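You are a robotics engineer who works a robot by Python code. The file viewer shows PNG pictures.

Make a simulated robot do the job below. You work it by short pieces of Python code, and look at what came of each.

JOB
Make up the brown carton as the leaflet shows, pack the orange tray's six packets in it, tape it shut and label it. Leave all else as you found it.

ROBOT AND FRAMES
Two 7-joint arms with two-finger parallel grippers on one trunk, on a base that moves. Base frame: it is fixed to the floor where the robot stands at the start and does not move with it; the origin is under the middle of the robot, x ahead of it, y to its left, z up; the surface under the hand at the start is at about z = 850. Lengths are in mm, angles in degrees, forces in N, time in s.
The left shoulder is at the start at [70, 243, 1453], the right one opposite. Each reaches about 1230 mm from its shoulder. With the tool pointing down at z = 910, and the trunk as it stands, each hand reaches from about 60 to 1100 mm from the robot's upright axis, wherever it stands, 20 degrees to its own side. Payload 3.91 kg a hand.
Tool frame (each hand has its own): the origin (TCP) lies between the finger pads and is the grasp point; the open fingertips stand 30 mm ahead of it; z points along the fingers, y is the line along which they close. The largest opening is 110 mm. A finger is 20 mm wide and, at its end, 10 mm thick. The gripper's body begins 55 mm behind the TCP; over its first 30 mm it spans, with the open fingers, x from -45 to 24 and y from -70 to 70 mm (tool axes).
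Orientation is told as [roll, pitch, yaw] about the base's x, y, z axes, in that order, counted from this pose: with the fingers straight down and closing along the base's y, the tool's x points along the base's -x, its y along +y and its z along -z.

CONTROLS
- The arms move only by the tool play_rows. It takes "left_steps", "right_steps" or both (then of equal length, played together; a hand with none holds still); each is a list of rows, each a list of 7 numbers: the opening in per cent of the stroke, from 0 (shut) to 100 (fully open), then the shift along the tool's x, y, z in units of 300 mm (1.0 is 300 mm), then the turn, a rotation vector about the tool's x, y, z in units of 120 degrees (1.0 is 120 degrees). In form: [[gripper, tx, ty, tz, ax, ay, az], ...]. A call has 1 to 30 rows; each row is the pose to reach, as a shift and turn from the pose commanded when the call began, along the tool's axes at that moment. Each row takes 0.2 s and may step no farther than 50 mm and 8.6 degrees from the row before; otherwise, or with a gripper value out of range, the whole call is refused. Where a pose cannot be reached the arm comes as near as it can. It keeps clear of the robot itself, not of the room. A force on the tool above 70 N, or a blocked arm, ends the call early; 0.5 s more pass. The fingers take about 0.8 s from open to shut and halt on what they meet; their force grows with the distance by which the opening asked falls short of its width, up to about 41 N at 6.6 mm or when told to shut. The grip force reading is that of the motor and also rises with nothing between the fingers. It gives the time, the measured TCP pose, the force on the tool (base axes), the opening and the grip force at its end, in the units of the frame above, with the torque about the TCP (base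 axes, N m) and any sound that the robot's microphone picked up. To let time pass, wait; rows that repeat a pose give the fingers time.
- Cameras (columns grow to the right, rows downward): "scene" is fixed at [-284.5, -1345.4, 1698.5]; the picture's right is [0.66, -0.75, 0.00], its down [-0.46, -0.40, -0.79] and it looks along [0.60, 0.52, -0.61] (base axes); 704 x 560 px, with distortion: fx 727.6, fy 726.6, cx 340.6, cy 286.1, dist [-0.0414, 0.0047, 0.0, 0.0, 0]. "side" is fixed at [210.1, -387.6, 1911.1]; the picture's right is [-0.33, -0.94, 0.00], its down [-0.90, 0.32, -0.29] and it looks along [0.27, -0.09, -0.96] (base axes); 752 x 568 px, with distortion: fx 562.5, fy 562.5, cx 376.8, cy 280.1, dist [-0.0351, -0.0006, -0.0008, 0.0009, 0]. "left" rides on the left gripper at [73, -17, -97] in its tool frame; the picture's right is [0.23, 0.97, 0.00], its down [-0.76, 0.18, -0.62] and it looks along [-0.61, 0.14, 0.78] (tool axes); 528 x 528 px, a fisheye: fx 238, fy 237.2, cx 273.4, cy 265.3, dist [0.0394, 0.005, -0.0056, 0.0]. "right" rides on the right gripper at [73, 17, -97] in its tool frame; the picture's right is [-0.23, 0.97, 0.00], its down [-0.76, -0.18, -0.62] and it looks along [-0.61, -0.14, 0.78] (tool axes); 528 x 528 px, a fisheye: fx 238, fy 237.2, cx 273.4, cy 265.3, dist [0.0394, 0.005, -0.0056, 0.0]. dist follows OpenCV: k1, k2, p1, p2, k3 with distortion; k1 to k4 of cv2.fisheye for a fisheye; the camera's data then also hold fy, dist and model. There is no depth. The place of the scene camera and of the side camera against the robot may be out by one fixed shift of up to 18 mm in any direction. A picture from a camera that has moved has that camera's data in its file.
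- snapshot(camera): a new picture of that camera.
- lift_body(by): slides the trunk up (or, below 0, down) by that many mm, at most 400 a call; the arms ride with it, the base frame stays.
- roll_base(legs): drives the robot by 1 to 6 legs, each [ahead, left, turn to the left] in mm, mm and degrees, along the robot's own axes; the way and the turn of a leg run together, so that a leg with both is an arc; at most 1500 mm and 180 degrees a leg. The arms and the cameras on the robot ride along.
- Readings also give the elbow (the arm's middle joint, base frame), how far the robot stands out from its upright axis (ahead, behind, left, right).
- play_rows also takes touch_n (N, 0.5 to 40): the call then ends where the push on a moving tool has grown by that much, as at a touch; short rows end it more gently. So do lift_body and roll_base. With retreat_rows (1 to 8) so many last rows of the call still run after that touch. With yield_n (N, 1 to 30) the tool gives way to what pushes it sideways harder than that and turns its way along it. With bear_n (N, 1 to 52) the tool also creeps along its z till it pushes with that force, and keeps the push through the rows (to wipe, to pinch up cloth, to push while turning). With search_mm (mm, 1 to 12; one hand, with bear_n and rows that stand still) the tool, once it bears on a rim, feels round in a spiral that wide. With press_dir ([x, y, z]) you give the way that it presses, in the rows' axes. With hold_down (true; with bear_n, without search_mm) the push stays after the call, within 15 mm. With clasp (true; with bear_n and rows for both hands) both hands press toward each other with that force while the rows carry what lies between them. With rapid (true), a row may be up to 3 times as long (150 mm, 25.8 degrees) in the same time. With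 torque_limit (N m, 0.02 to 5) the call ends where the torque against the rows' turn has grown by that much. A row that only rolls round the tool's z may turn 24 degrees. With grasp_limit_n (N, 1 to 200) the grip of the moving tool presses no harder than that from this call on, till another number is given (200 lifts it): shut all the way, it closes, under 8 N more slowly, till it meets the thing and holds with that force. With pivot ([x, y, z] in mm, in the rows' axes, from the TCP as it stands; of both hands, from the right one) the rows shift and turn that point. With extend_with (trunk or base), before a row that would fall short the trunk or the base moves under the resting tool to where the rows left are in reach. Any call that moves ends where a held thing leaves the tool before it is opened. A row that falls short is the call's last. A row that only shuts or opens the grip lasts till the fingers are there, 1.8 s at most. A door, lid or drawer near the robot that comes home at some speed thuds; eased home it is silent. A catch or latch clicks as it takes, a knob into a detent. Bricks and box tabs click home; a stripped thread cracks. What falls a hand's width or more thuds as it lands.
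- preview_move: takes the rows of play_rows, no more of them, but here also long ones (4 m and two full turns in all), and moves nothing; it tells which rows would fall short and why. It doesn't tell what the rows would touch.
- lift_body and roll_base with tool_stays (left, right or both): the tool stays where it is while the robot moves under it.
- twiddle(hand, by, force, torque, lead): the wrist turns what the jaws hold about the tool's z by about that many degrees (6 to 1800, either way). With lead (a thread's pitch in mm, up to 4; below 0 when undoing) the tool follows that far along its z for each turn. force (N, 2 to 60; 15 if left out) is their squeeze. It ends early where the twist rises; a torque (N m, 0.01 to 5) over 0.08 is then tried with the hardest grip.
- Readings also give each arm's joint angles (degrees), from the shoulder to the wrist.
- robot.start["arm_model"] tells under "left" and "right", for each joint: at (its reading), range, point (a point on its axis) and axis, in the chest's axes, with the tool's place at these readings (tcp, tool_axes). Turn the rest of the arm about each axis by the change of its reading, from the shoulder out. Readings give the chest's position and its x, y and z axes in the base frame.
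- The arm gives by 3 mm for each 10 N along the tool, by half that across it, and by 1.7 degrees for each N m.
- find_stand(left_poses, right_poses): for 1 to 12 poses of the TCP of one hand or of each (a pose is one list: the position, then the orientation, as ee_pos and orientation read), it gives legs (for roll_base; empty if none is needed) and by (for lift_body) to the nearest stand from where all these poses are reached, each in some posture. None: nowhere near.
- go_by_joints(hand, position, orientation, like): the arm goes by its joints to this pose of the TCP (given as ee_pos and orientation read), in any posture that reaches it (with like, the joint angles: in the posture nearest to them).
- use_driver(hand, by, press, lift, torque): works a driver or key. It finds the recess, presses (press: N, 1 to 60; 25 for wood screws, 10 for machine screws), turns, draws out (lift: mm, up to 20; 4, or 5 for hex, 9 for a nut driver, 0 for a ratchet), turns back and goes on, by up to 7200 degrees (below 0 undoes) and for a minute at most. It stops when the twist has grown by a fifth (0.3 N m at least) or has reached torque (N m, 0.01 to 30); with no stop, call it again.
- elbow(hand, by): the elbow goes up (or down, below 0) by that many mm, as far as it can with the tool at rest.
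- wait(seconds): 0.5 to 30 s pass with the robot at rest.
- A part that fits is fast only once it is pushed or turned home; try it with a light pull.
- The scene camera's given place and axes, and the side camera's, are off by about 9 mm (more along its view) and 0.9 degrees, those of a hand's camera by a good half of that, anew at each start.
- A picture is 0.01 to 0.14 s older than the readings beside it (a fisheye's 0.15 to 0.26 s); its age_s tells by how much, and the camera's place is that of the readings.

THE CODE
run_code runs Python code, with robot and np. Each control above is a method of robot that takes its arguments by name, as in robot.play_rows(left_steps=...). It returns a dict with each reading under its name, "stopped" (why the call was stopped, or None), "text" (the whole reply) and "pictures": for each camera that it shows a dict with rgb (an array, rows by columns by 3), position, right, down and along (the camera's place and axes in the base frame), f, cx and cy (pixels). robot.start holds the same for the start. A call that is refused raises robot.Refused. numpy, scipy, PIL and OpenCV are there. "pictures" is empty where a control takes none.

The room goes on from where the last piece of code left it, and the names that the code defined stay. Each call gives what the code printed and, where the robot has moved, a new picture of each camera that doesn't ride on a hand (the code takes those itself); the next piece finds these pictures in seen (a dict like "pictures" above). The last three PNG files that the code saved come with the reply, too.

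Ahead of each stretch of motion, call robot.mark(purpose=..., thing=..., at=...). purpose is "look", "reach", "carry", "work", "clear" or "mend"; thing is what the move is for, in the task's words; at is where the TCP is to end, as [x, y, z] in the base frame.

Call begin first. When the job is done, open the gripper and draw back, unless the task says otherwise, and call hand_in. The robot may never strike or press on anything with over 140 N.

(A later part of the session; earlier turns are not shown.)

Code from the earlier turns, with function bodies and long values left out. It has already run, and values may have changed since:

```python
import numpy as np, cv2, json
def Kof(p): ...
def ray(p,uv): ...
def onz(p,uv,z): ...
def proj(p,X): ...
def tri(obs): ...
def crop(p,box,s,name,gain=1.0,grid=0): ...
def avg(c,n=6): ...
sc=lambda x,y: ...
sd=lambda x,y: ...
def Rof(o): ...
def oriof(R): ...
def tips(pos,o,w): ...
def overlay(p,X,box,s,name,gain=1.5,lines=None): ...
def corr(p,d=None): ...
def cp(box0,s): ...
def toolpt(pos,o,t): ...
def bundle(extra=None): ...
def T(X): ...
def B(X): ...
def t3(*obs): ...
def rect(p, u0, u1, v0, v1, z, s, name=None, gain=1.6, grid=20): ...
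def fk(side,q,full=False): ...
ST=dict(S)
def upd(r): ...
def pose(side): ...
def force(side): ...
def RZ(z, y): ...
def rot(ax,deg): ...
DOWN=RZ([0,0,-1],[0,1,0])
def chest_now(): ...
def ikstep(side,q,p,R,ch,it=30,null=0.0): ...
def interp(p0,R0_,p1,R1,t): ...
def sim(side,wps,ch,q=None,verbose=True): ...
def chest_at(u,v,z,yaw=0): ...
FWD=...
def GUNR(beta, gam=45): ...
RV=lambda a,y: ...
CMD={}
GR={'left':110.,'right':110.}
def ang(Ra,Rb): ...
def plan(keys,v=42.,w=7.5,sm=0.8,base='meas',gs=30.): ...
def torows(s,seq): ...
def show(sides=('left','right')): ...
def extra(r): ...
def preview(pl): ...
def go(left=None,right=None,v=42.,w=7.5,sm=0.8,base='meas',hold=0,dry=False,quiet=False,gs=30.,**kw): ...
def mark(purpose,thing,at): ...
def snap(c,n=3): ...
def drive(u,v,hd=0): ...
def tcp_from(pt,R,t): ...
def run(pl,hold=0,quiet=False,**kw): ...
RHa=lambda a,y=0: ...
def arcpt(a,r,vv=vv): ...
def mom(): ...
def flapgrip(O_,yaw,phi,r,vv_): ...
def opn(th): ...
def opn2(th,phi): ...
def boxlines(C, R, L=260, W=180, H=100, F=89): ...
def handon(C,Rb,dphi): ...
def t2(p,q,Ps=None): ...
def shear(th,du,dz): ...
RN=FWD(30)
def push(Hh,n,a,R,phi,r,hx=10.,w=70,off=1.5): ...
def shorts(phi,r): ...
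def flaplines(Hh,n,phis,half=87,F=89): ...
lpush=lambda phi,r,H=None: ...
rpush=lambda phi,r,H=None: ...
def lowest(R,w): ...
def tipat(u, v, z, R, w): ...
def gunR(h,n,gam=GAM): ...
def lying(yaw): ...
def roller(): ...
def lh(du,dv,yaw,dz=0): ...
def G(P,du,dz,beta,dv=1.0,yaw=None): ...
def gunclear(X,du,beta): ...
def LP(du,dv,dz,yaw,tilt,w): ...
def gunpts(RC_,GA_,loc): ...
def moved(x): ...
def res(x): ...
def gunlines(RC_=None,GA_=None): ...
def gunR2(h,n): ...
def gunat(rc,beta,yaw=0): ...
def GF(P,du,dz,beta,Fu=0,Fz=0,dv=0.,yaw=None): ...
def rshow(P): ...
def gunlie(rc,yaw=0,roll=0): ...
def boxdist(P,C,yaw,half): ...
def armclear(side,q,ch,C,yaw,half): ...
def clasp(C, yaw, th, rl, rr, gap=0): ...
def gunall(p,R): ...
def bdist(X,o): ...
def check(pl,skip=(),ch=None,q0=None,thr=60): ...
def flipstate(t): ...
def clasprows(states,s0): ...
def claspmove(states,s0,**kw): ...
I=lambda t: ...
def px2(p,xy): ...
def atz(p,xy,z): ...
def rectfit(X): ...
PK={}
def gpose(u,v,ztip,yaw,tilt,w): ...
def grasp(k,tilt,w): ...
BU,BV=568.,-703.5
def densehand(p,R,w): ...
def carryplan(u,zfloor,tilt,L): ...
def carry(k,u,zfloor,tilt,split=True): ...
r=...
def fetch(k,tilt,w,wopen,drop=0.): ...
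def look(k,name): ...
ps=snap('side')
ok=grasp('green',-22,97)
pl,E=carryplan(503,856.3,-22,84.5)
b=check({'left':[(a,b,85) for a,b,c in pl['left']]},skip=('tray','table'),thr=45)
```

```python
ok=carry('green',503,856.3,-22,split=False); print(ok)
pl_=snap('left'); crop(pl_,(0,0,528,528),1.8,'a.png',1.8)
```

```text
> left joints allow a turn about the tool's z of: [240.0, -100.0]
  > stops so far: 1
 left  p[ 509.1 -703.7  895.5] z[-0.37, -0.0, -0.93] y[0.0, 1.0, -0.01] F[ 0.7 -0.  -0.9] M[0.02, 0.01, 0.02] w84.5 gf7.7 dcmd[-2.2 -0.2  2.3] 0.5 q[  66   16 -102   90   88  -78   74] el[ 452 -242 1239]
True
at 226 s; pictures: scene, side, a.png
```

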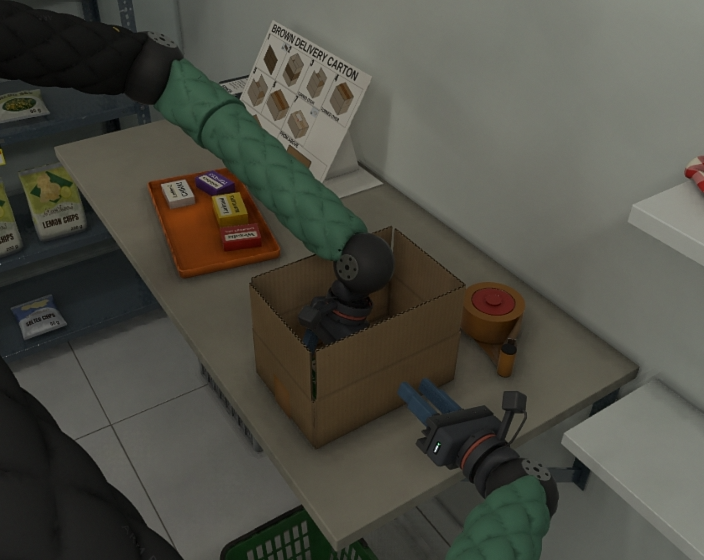

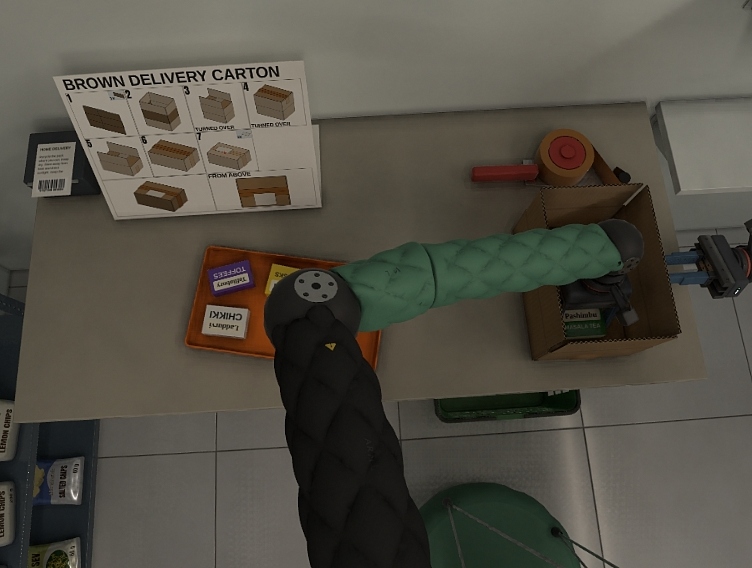

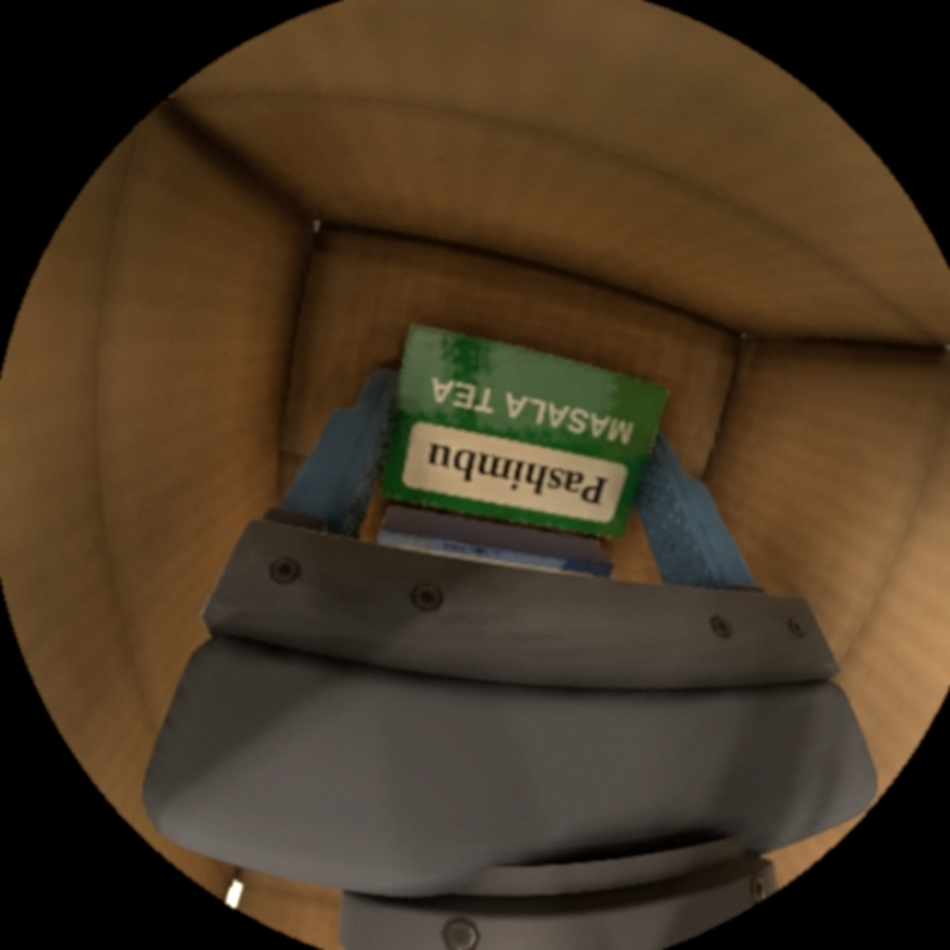

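```python
def fetch(k,tilt,w,wopen,drop=0.):
    R=CMD['left'][1]; p0=pose('left')[0]; c,yaw,L,W=PK[k]; p=p0-[0,0,drop]
    CMD['left']=(p,R)
    H=gpose(c[0],c[1],c[2]+28,yaw,tilt,w); I=lambda t: interp(p,R,p,H[1],t)[1]
    GR['left']=float(ST['left_grip_width'])+2
    Wk=[(p,R,wopen),(p+[0,0,32],R,wopen),(np.array([p[0],BV,1055.]),R,wopen),(np.array([p[0],BV+22,1100.]),R,wopen),(np.array([p[0]+(H[0][0]-p[0])*0.15,-545,1096.]),I(0.1),w),
        (np.array([H[0][0]-(H[0][0]-p[0])*0.15,H[0][1]-75,1010.]),I(0.85),w),H]
    pl=plan({'left':Wk},v=[10,22,44,42,46,46,40],sm=0.7,gs=5,base='cmd')
    if drop>0.5: pl['left']=[(p,R,0.)]+pl['left']
    CMD['left']=(p0,R)
    b=check(pl,skip=('table',),thr=25)
    if min(d for d,_ in b.values())<6: print('TOO CLOSE'); return False
    mark('reach',k+' packet',H[0])
    r=run(pl,quiet=True); extra(r); show(('left',)); return not r['stopped']
if fetch('yellow',8,104,97,2.7): look('yellow','a.png')
ps=snap('side'); rect(ps,400,760,-860,-540,881,2.4,'b.png',2.2,20)
```

```text
left rows 24 ikerr 0 q [  70   62 -101  101   70  -57   28] elbow [ 226.  108. 1356.] {'wL/arm': (9, 1), 'wL/hand': (16, 9), 'wR/hand': (18, 0), 'wN/hand': (15, 0)}
  > left joints allow a turn about the tool's z of: [200.0, -150.0]
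  > stops so far: 1
 left  p[ 608.9 -170.8  937.3] z[0.13, -0.04, -0.99] y[0.28, 0.96, -0.0] F[-0.  -0.3  0.6] M[0.04, 0.01, 0.02] w103.8 gf0.0 dcmd[ 1.3 -1.1 -5.2] 0.2 q[  70   63 -101  102   70  -57   28] el[ 219  110 1356]
at 232 s; pictures: scene, side, a.png, b.png
```

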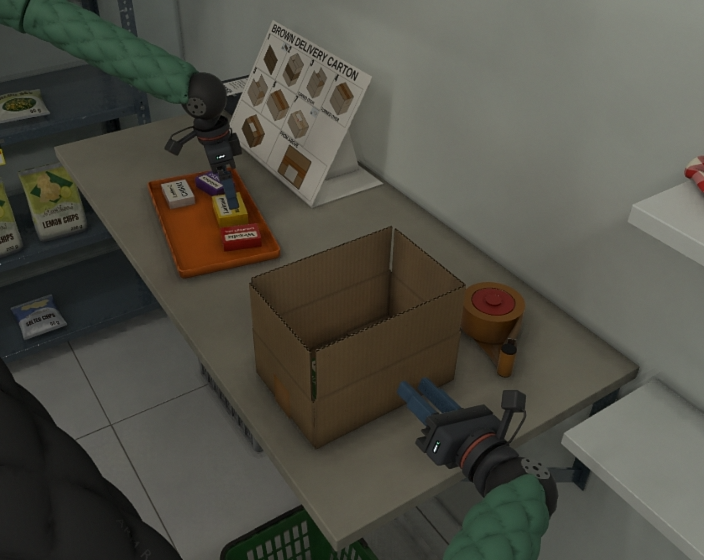

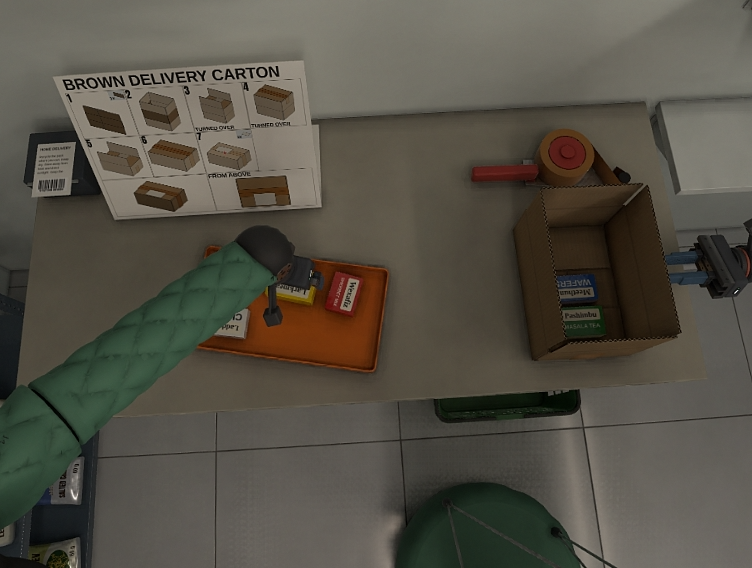

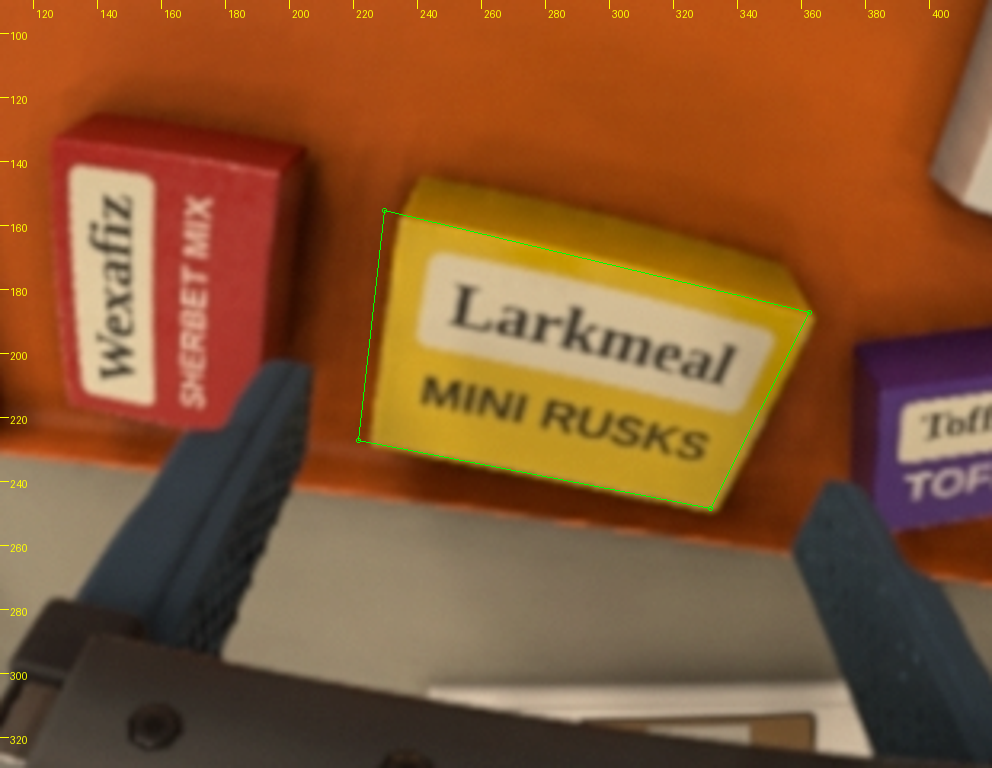

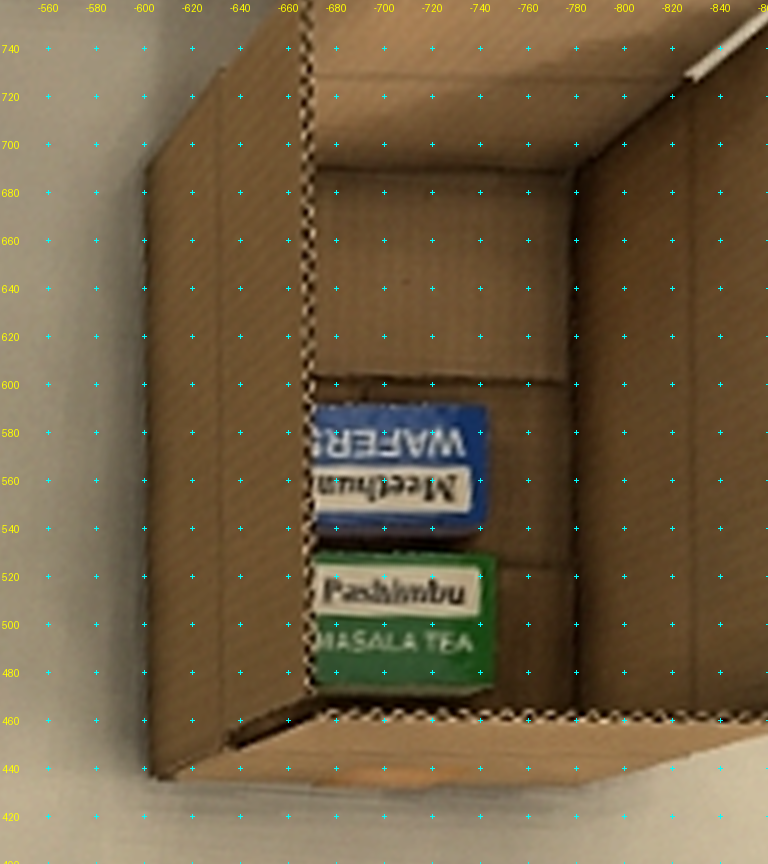

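```python
def cycle(k,tilt,w,u,zfloor,nxt):
    if not grasp(k,tilt,w): print('grasp?'); return False
    L=PK[k][2]; pl,E=carryplan(u,zfloor,tilt,L)
    b=check({'left':[(a,b_,L) for a,b_,c in pl['left']]},skip=('tray','table'),thr=30)
    if min(d for d,_ in b.values())<6: print('TOO CLOSE'); return False
    mark('carry',k+' packet into the carton',E[0])
    r=run(pl,quiet=True); extra(r); show(('left',))
    if r['stopped'] or abs(ST['left_grip_width']-L)>4: return False
    drop=float(np.clip(pose('left')[0][2]-E[0][2],0,5)) if force('left')[2]<1.5 else 0
    print('drop',drop)
    globals()['inbox']=snap('left',1)
    if nxt is None: return drop
    return fetch(nxt[0],nxt[1],nxt[2],L+12,drop)
PK['yellow']=(np.array([610.8,-169.,883.4]),-15.8,88.5,58.7)
ok=cycle('yellow',8,102,636,856.3,('red',8,70)); print(ok)
if ok: look('red','a.png')
ps=snap('side'); rect(ps,400,760,-860,-540,883,2.4,'b.png',2.2,20)
```

```text
left  p[ 606.6 -166.   887.8] z[0.14, -0.04, -0.99] y[0.27, 0.96, -0.0] F[ 0.1  0.1 -0.6] M[0.02, 0.01, 0.03] w103.8 gf0.0 dcmd[-1.2  2.1 -0.3] 0.2 q[  68   61 -102   98   68  -53   28] el[ 230   99 1336]
  > left_mean force: [-0.11, -0.14, 0.15]
  > right_mean force: [0.22, 0.25, 0.0]
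  > left joints allow a turn about the tool's z of: [200.0, -150.0]
  > stops so far: 1
 left  p[ 607.2 -166.1  888.1] z[0.13, -0.04, -0.99] y[0.27, 0.96, -0.01] F[-1.  -0.3 -0.3] M[0.02, 0.01, -0.01] w89.1 gf9.8 dcmd[-0.7  2.1  0. ] 0.3 q[  68   61 -102   98   68  -53   28] el[ 230  102 1337]
left rows 23 ikerr 0 q [  67   14 -101   85   60  -71   78] elbow [ 456. -254. 1239.] {'wL/arm': (18, 22), 'wL/hand': (18, 22), 'wR/hand': (18, 17), 'wF/hand': (27, 18)}
  > left joints allow a turn about the tool's z of: [260.0, -140.0]
  > stops so far: 1
 left  p[ 634.8 -705.3  892.6] z[0.15, -0.0, -0.99] y[0.0, 1.0, -0.0] F[-0.8  2.   5.1] M[-0.21, 0.21, -0.08] w89.1 gf8.8 dcmd[ 1.8 -1.8  2.5] 0.5 q[  67   15 -101   87   58  -71   80] el[ 455 -248 1245]
drop 0
left rows 24 ikerr 0 q [  70   57 -102  106   65  -59   37] elbow [ 261.   81. 1339.] {'tray/hand': (18, 23), 'wL/arm': (20, 0), 'wL/hand': (19, 7), 'wR/hand': (16, 0)}
  > left joints allow a turn about the tool's z of: [220.0, -140.0]
  > stops so far: 1
 left  p[ 583.  -264.8  932.9] z[0.13, -0.04, -0.99] y[0.32, 0.95, 0.0] F[ 0.2  0.1 -0.3] M[0.0, 0.0, 0.0] w70.9 gf0.1 dcmd[-1.4  2.  -2.2] 0.4 q[  69   58 -102  107   63  -59   38] el[ 252   86 1341]
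True
at 246 s; pictures: scene, side, a.png, b.png
```

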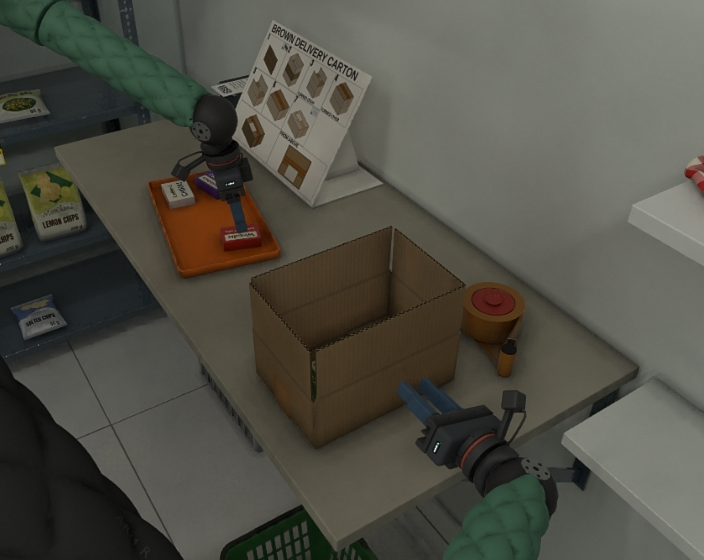

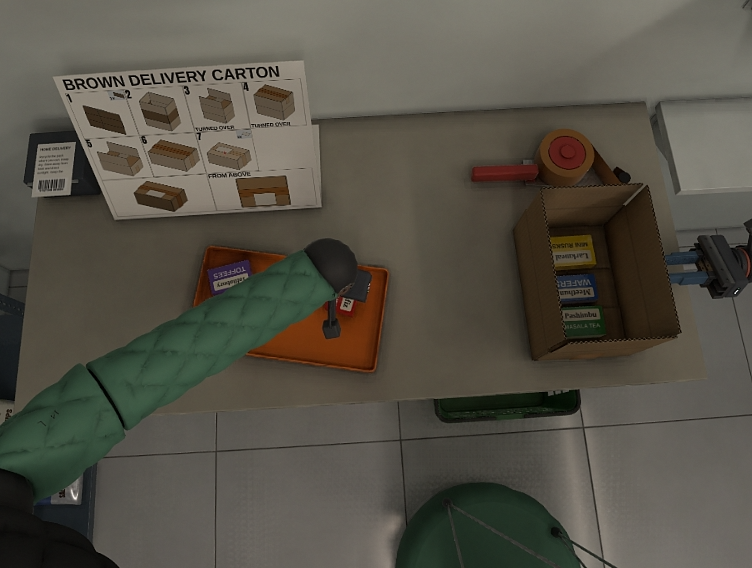

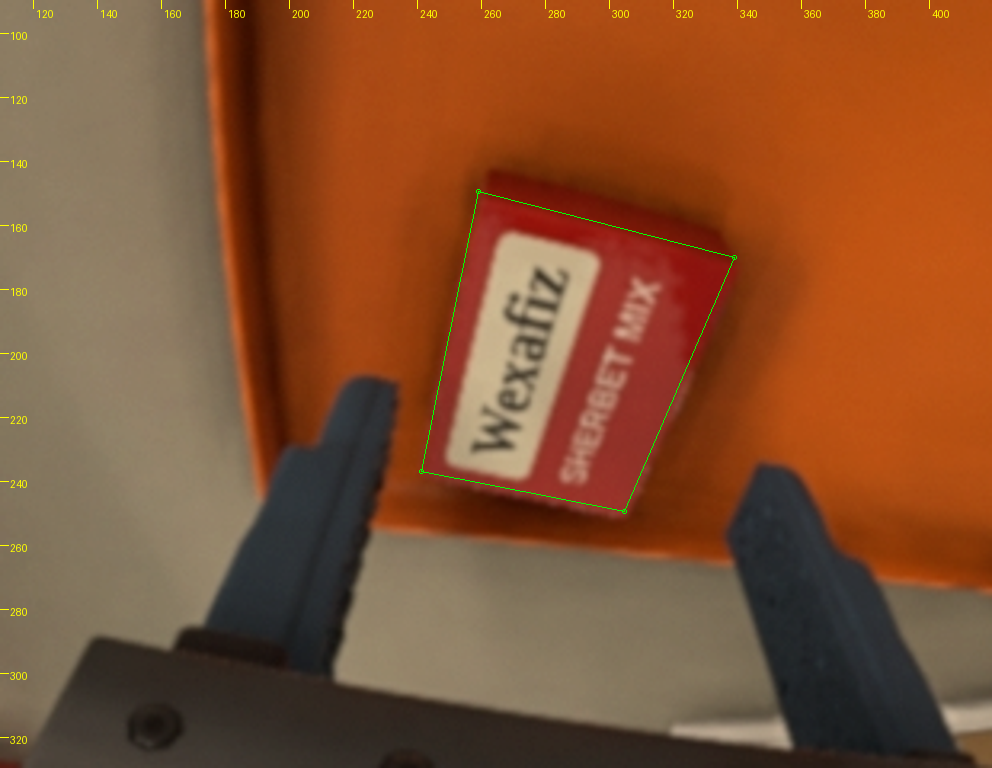

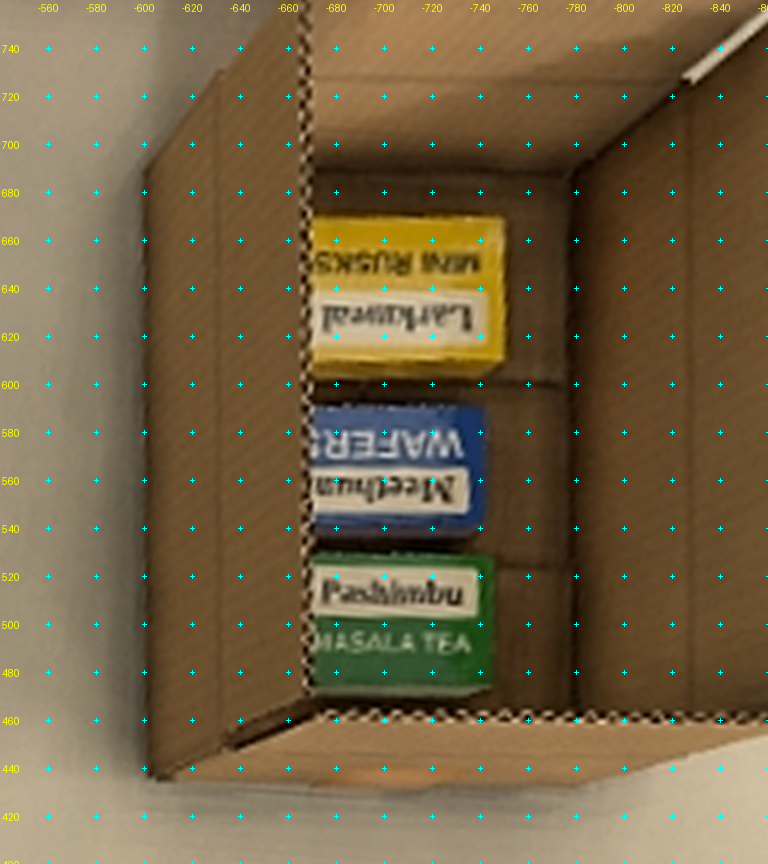

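```python
PK['red']=(np.array([588,-267.3,876]),-18.8,53.5,74)
ok=cycle('red',8,68,638,888.7,('white',-22,96)); print(ok)
if ok: look('white','a.png')
ps=snap('side'); rect(ps,400,760,-860,-540,900,2.4,'b.png',2.2,20)
```

```text
left  p[ 585.4 -266.7  888. ] z[0.13, -0.04, -0.99] y[0.33, 0.95, 0.0] F[ 0.   0.3 -0.5] M[0.01, 0.0, 0.0] w68.1 gf0.1 dcmd[ 0.3 -0.4 -0.1] 0.2 q[  68   56 -103  104   62  -56   38] el[ 265   74 1323]
  > left_mean force: [0.0, 0.33, -0.05]
  > right_mean force: [0.13, 0.03, -0.05]
  > left joints allow a turn about the tool's z of: [220.0, -140.0]
  > stops so far: 1
 left  p[ 586.9 -267.6  889.2] z[0.13, -0.05, -0.99] y[0.33, 0.95, 0.0] F[-0.3  0.4  0.1] M[0.01, 0.02, -0.05] w54.5 gf11.8 dcmd[ 1.8 -1.3  1.1] 0.2 q[  67   56 -103  104   62  -56   38] el[ 265   74 1322]
left rows 20 ikerr 0 q [  69   14 -100   87   61  -73   79] elbow [ 461. -247. 1256.] {'wL/hand': (18, 19), 'wR/hand': (18, 15), 'wF/hand': (25, 19)}
  > left joints allow a turn about the tool's z of: [260.0, -140.0]
  > stops so far: 1
 left  p[ 633.5 -703.2  924.1] z[0.14, -0.0, -0.99] y[0.0, 1.0, -0.0] F[-0.1 -0.5 -0.5] M[0.01, -0.01, 0.03] w54.5 gf11.7 dcmd[-1.5  0.3  0.2] 0.2 q[  69   16 -100   90   60  -73   80] el[ 462 -241 1259]
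drop 1.0099489790246707
left rows 29 ikerr 0 q [  70   63 -101   88   88  -82   16] elbow [ 223.  110. 1358.] {'tray/hand': (18, 28), 'wL/hand': (18, 0), 'wR/hand': (18, 5)}
  > left joints allow a turn about the tool's z of: [180.0, -150.0]
  > stops so far: 1
 left  p[554.8 -46.8 935.9] z[-0.37, 0.06, -0.93] y[0.17, 0.99, -0.0] F[-0.4  0.5  0.8] M[0.03, 0.01, -0.05] w95.8 gf0.1 dcmd[-0.3 -0.8  0. ] 0.2 q[  70   64 -100   90   87  -82   16] el[ 212  113 1359]
True
at 260 s; pictures: scene, side, a.png, b.png
```

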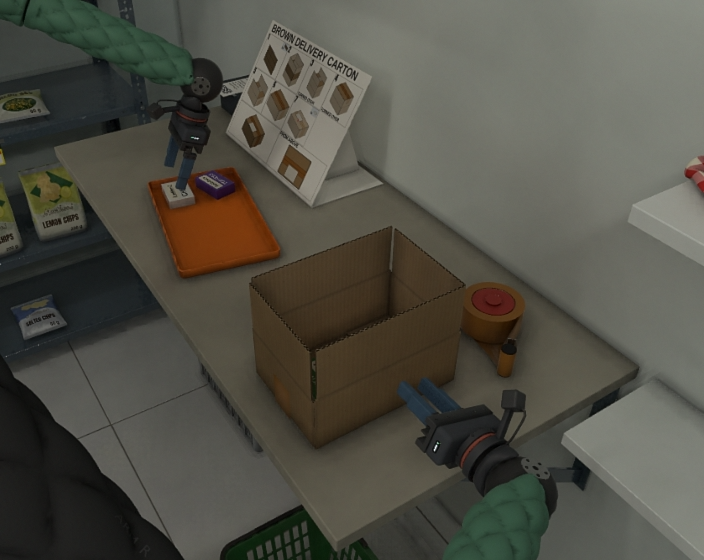

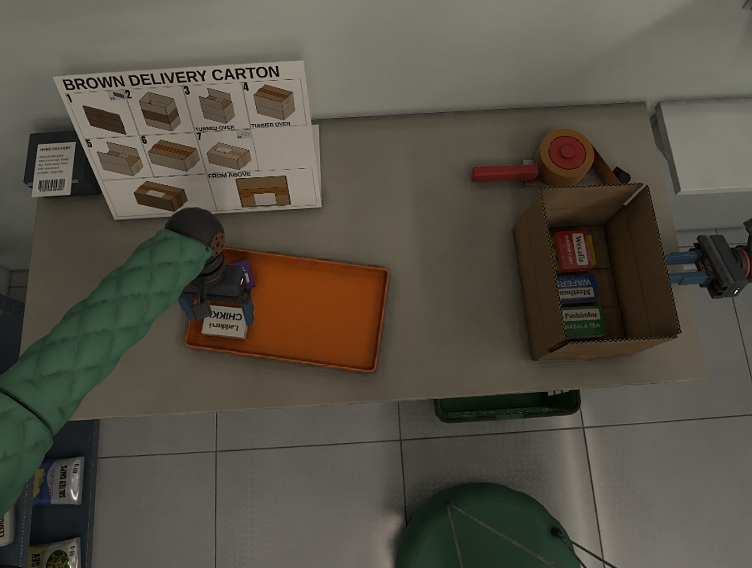

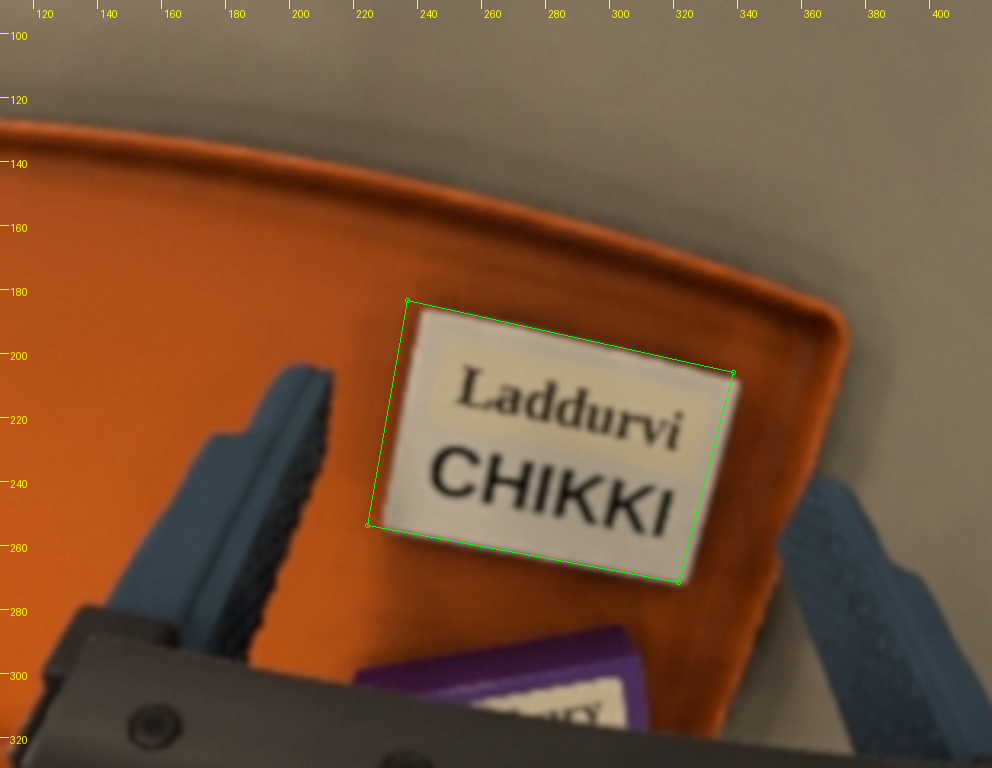

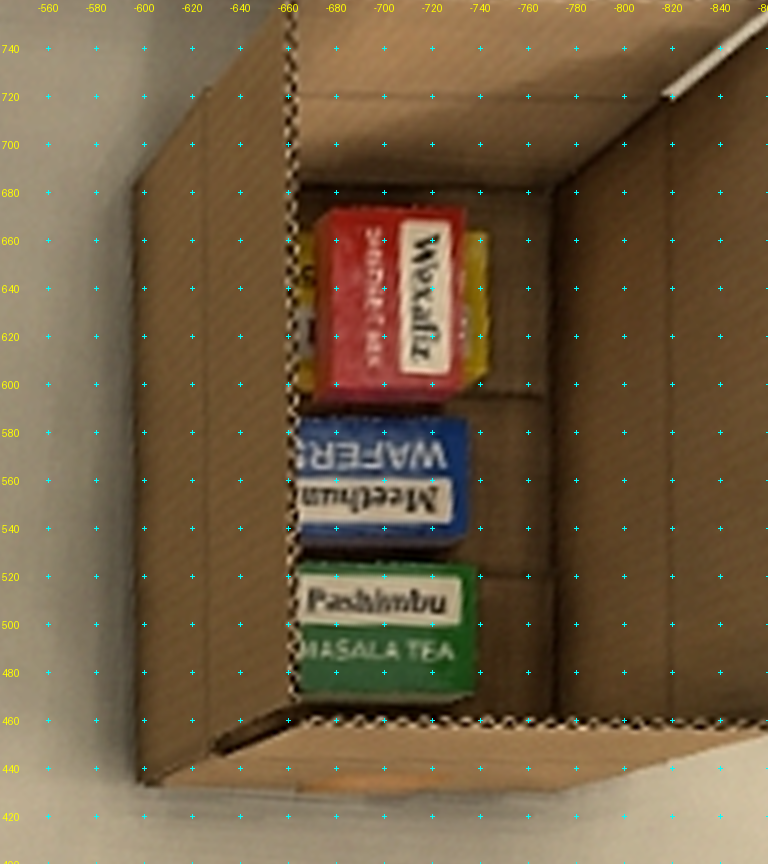

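```python
PK['white']=(np.array([547.3,-42.6,876.3]),-9.4,79,55)
PK['purple']=(np.array([631.,-52.,879.3]),11.3,79,49.2)
ok=cycle('white',-22,92,503,888.3,('purple',0,92)); print(ok)
if ok: look('purple','a.png'); pl_=snap('left',3); rect(pl_,560,720,-130,50,879.3,5,'c.png',1.4,20)
ps=snap('side'); rect(ps,400,760,-860,-540,908,2.4,'b.png',2.2,20)
```

```text
left  p[556.2 -43.7 888.7] z[-0.37, 0.06, -0.93] y[0.16, 0.99, -0.0] F[ 0.6 -0.8  0. ] M[-0.03, 0.01, -0.02] w92.7 gf0.0 dcmd[0.8 0.2 0.1] 0.4 q[  66   61 -100   85   86  -79   16] el[ 224  102 1337]
  > left_mean force: [0.1, 0.09, -0.05]
  > right_mean force: [-0.04, 0.02, 0.11]
  > left joints allow a turn about the tool's z of: [180.0, -150.0]
  > stops so far: 1
 left  p[556.4 -43.6 888.7] z[-0.37, 0.06, -0.93] y[0.16, 0.99, 0.0] F[0.1 0.1 0.4] M[0.01, 0.0, 0.0] w79.4 gf8.7 dcmd[1.  0.3 0.1] 0.1 q[  66   61 -100   85   86  -79   15] el[ 226  101 1338]
left rows 25 ikerr 0 q [ 66  15 -99  89  88 -81  74] elbow [ 450. -241. 1236.] {'wL/hand': (18, 24), 'wR/hand': (18, 20), 'wN/hand': (17, 23)}
  > left joints allow a turn about the tool's z of: [240.0, -100.0]
  > stops so far: 1
 left  p[ 512.1 -703.1  920.4] z[-0.37, 0.01, -0.93] y[0.0, 1.0, 0.0] F[ 0.4 -0.2 -0.8] M[0.0, -0.01, 0.02] w79.7 gf8.4 dcmd[ 0.9  0.4 -2.6] 0.3 q[  67   16 -100   92   88  -80   75] el[ 453 -237 1247]
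drop 0.0
left rows 25 ikerr 0 q [ 69  63 -98  88  81 -63  38] elbow [ 217.  112. 1355.] {'tray/hand': (21, 24), 'wL/hand': (16, 7), 'wR/hand': (18, 4), 'wN/hand': (18, 0)}
  > left joints allow a turn about the tool's z of: [210.0, -130.0]
  > stops so far: 1
 left  p[631.4 -51.  938.1] z[-0.0, -0.0, -1.0] y[-0.2, 0.98, -0.0] F[-0.2 -0.7 -0.3] M[-0.03, -0.04, -0.02] w91.8 gf0.0 dcmd[0.4 1.  0.8] 0.4 q[ 69  64 -97  90  80 -64  38] el[ 209  118 1360]
True
at 276 s; pictures: scene, side, a.png, c.png, b.png
```

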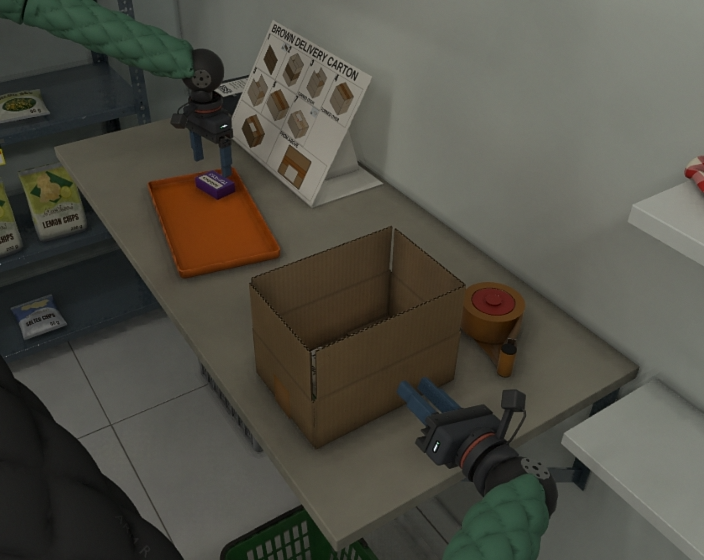

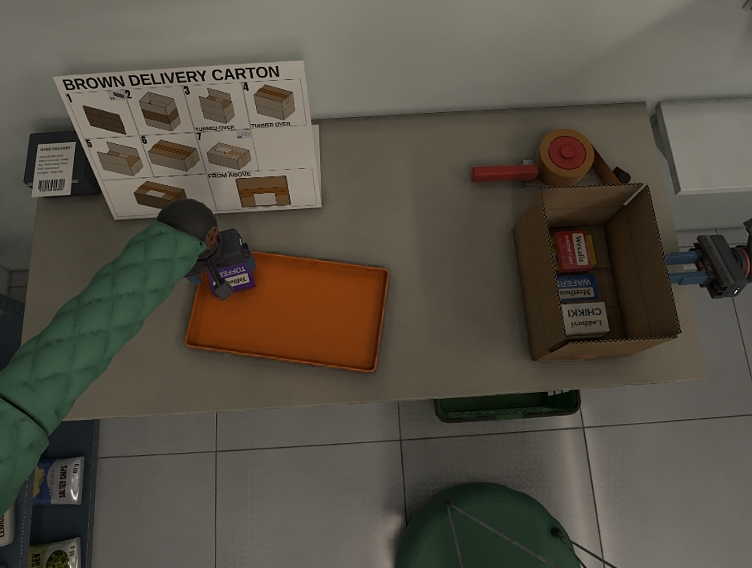

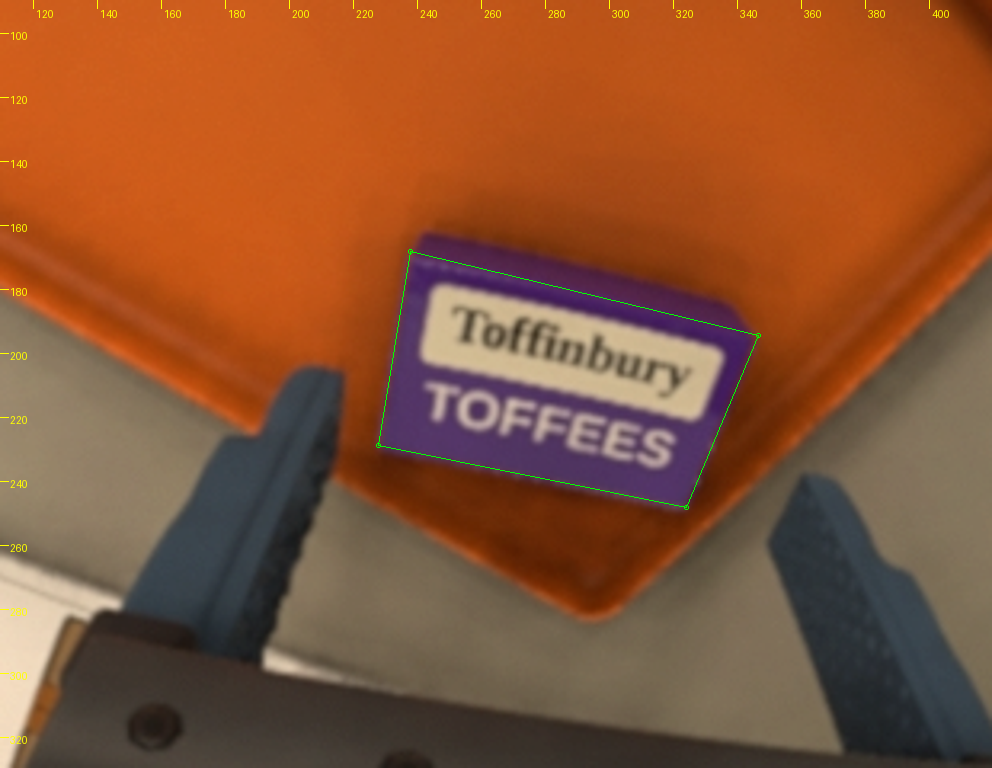

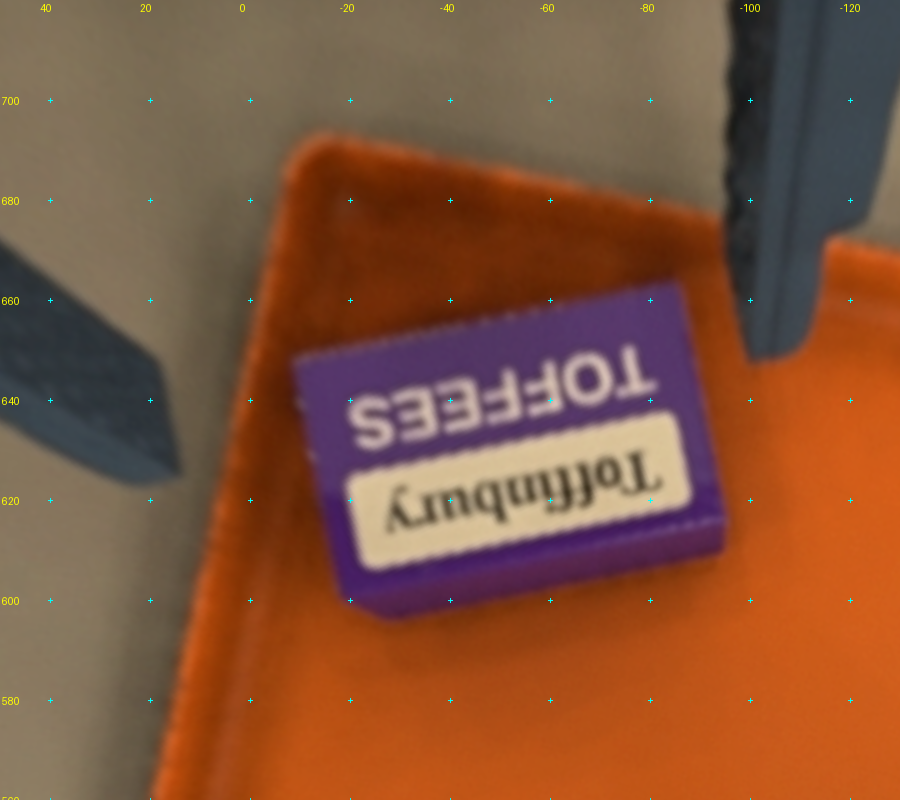

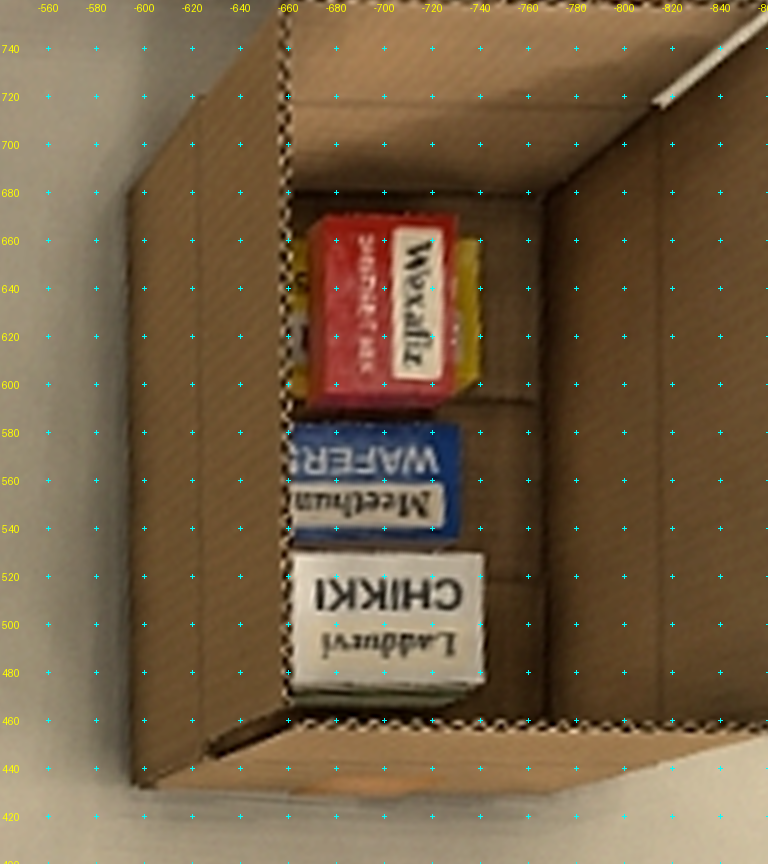

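```python
PK['purple']=(np.array([622.2,-54.,879.3]),11.2,78.5,49.2)
drop=cycle('purple',0,88.5,553.5,881.3,None); print(drop)
crop(inbox,(0,0,528,528),1.8,'a.png',1.8)
import linecache
ks=[k for k in linecache.cache if k.startswith('<') or 'piece' in k or 'code' in k]; print(ks[:100]); print(go.__code__.co_filename, shorts.__code__.co_filename)
```

```text
left  p[621.1 -54.6 887.5] z[0.01, -0.0, -1.0] y[-0.19, 0.98, -0.0] F[-0.1 -0.2 -0.5] M[0.03, -0.02, 0.01] w88.6 gf0.0 dcmd[-1.1 -0.6  0.5] 0.4 q[ 65  63 -97  88  78 -60  38] el[ 210  107 1336]
  > left_mean force: [-0.11, 0.07, -0.02]
  > right_mean force: [0.08, -0.04, 0.1]
  > left joints allow a turn about the tool's z of: [210.0, -130.0]
  > stops so far: 1
 left  p[620.5 -55.7 888. ] z[0.01, 0.0, -1.0] y[-0.19, 0.98, 0.0] F[-0.5  0.1  1.6] M[0.01, 0.02, 0.03] w79.3 gf10.2 dcmd[-1.7 -1.7  1. ] 0.4 q[ 66  63 -99  88  79 -59  39] el[ 215  109 1337]
left rows 25 ikerr 0 q [  67   16 -101   94   66  -75   82] elbow [ 454. -234. 1247.] {'wL/hand': (18, 24), 'wR/hand': (18, 20), 'wN/hand': (22, 21)}
  > left joints allow a turn about the tool's z of: [260.0, -130.0]
  > stops so far: 1
 left  p[ 555.  -702.8  912.6] z[0.0, 0.0, -1.0] y[0.0, 1.0, 0.0] F[ 0.2 -0.6 -0.2] M[-0.06, 0.03, -0.02] w79.3 gf10.5 dcmd[ 1.5  0.7 -2.6] 0.1 q[  68   17 -101   96   66  -75   83] el[ 456 -229 1250]
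drop 0.0
0.0
['code0', 'code1', 'code2', 'code3', 'code4', 'code5', 'code6', 'code7', 'code8', 'code9', 'code10', 'code11', 'code12', 'code13', 'code14', 'code15', 'code16', 'code17', 'code18', 'code19', 'code20', 'code21', 'code22', 'code23', 'code24', 'code25', 'code26', 'code27', 'code28', 'code29', 'code30', 'code31', 'code32', 'code33', 'code34', 'code35', 'code36', 'code37', 'code38', 'code39', 'code40', 'code41', 'code42', 'code43', 'code44', 'code45', 'code46', 'code47', 'code48', 'code49', 'code50', 'code51', 'code52', 'code53', 'code54', 'code55', 'code56', 'code57', 'code58', 'code59', 'code60', 'code61', 'code62', 'code63', 'code64', 'code65', 'code66', 'code67', 'code68', 'code69', 'code70', 'code71', 'code72', 'code73', 'code74', 'code75', 'code76', 'code77', 'code78', 'code79', 'code80', 'code81', 'code82', 'code83', 'code84', 'code85', 'code86', 'code87', 'code88', 'code89', 'code90', 'code91', 'code92', 'code93', 'code94', 'code95', 'code96', 'code97', 'code98', 'code99']
code13 code46
at 284 s; pictures: scene, side, a.png
```

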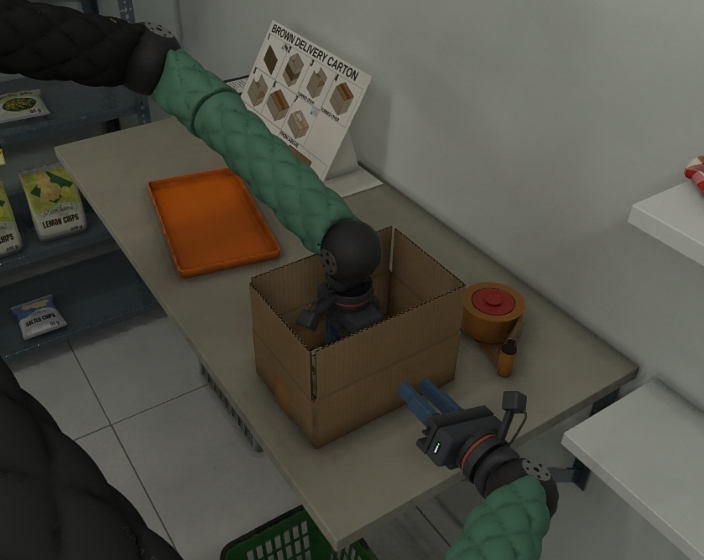

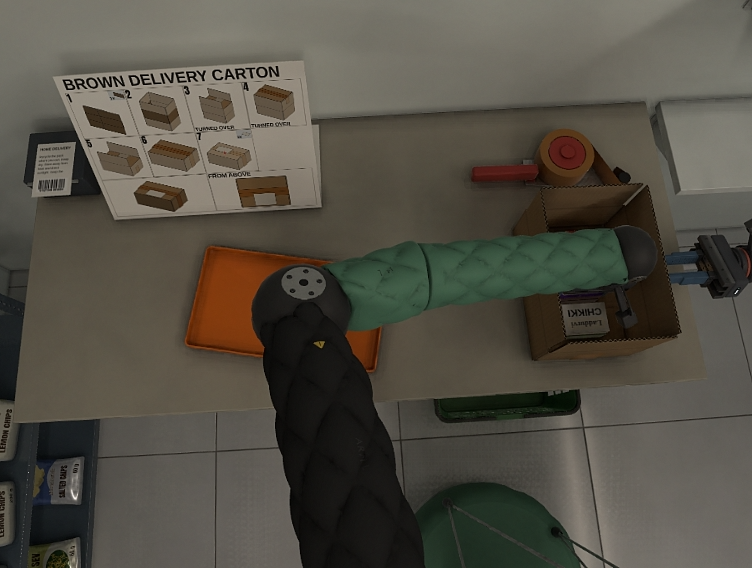

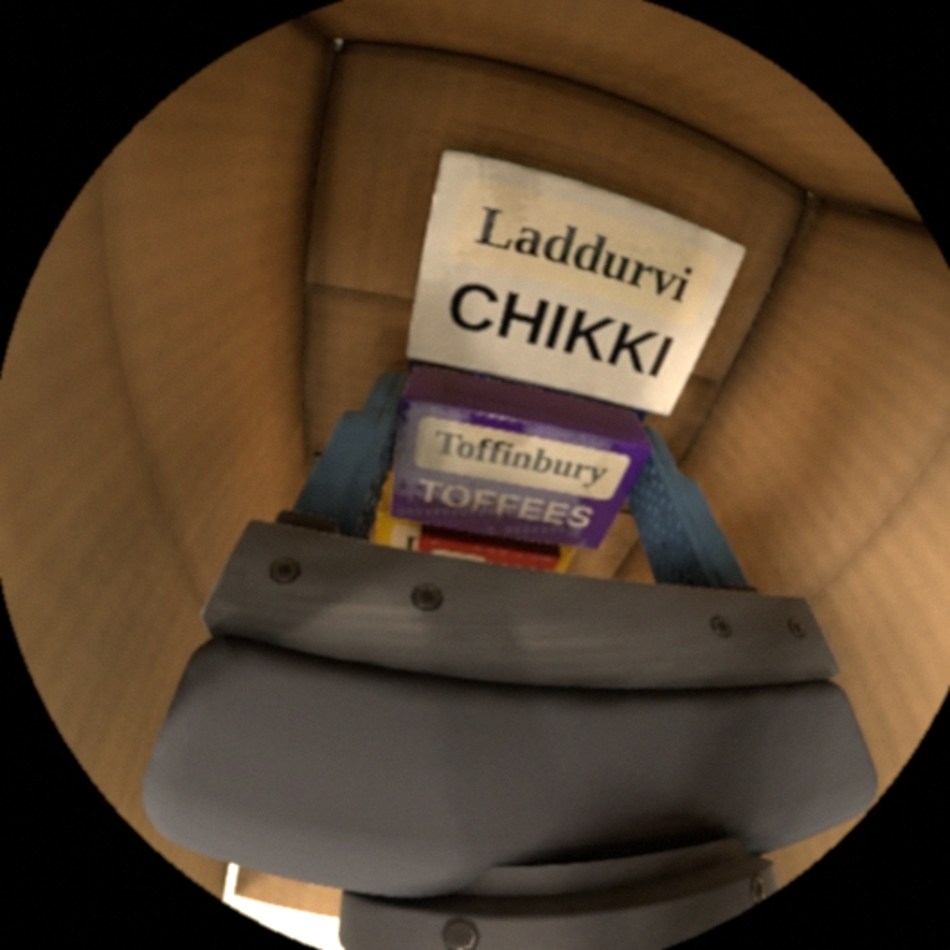

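```python
HN=np.array([439.,BV,950.]); HF=np.array([697.,BV,950.]); HL=np.array([BU,BV+89.5,953.5]); HR=np.array([BU,BV-89.5,953.5])
SL,SR=shorts(-9,71); print(SL[0],SR[0])
pL=pose('left')[0]; RL_=CMD['left'][1]; pR,RR_=pose('right')
IR=lambda t: interp(pR,RR_,pR,DOWN,t)[1]
GR['left']=81.; CMD['left']=(pL,RL_)
WLk=[(pL,RL_,91),(pL+[0,0,32],RL_,91),(np.array([550,BV,1040.]),RL_,85),(np.array([510,BV,1100.]),FWD(8),75),(np.array([425,BV,1102.]),FWD(24),70),(np.array([SL[0][0]-2,BV,1078.]),RN,70),SL]
WRk=[(pR+[0,-8,25],IR(0.04),30),(np.array([580,-885,1010.]),IR(0.15),35),(np.array([610,-872,1085.]),IR(0.38),45),(np.array([670,-815,1115.]),IR(0.62),55),(np.array([720,-735,1110.]),IR(0.88),70),(np.array([722,BV-3,1085.]),DOWN,70),SR]
pl=plan({'left':WLk,'right':WRk},v=[10,25,42,42,42,35,20],w=8,sm=0.7,gs=5,base={'left':'cmd','right':'meas'})
b=check(pl,skip=('tray',),thr=70); preview(pl)
ks=[shorts(p_,70-p_*0.01) for p_ in (0,12,24,36,48,60,72,82,90,100,108,114)]
```

```text
[ 402.8 -703.5 1040.9] [ 719.6 -703.5 1049.9]
left rows 23 ikerr 0 q [  75   15 -110  126   37  -93  116] elbow [ 478. -244. 1304.] {'table/hand': (32, 0), 'wL/arm': (37, 0), 'wL/hand': (17, 0), 'wR/arm': (63, 1), 'wR/hand': (18, 6), 'wN/hand': (8, 22)}
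right rows 23 ikerr 0 q [ 65  33 -77  91  69 -89  57] elbow [  418. -1103.  1263.] {'shelfU/arm': (-11, 11), 'shelfU/hand': (-19, 11), 'table/hand': (45, 0), 'wL/hand': (40, 22), 'wR/hand': (31, 16), 'wF/hand': (8, 22)}
arm-arm 69 0
preview 23 rows: every row is in reach
at 284 s; pictures: scene, side
```

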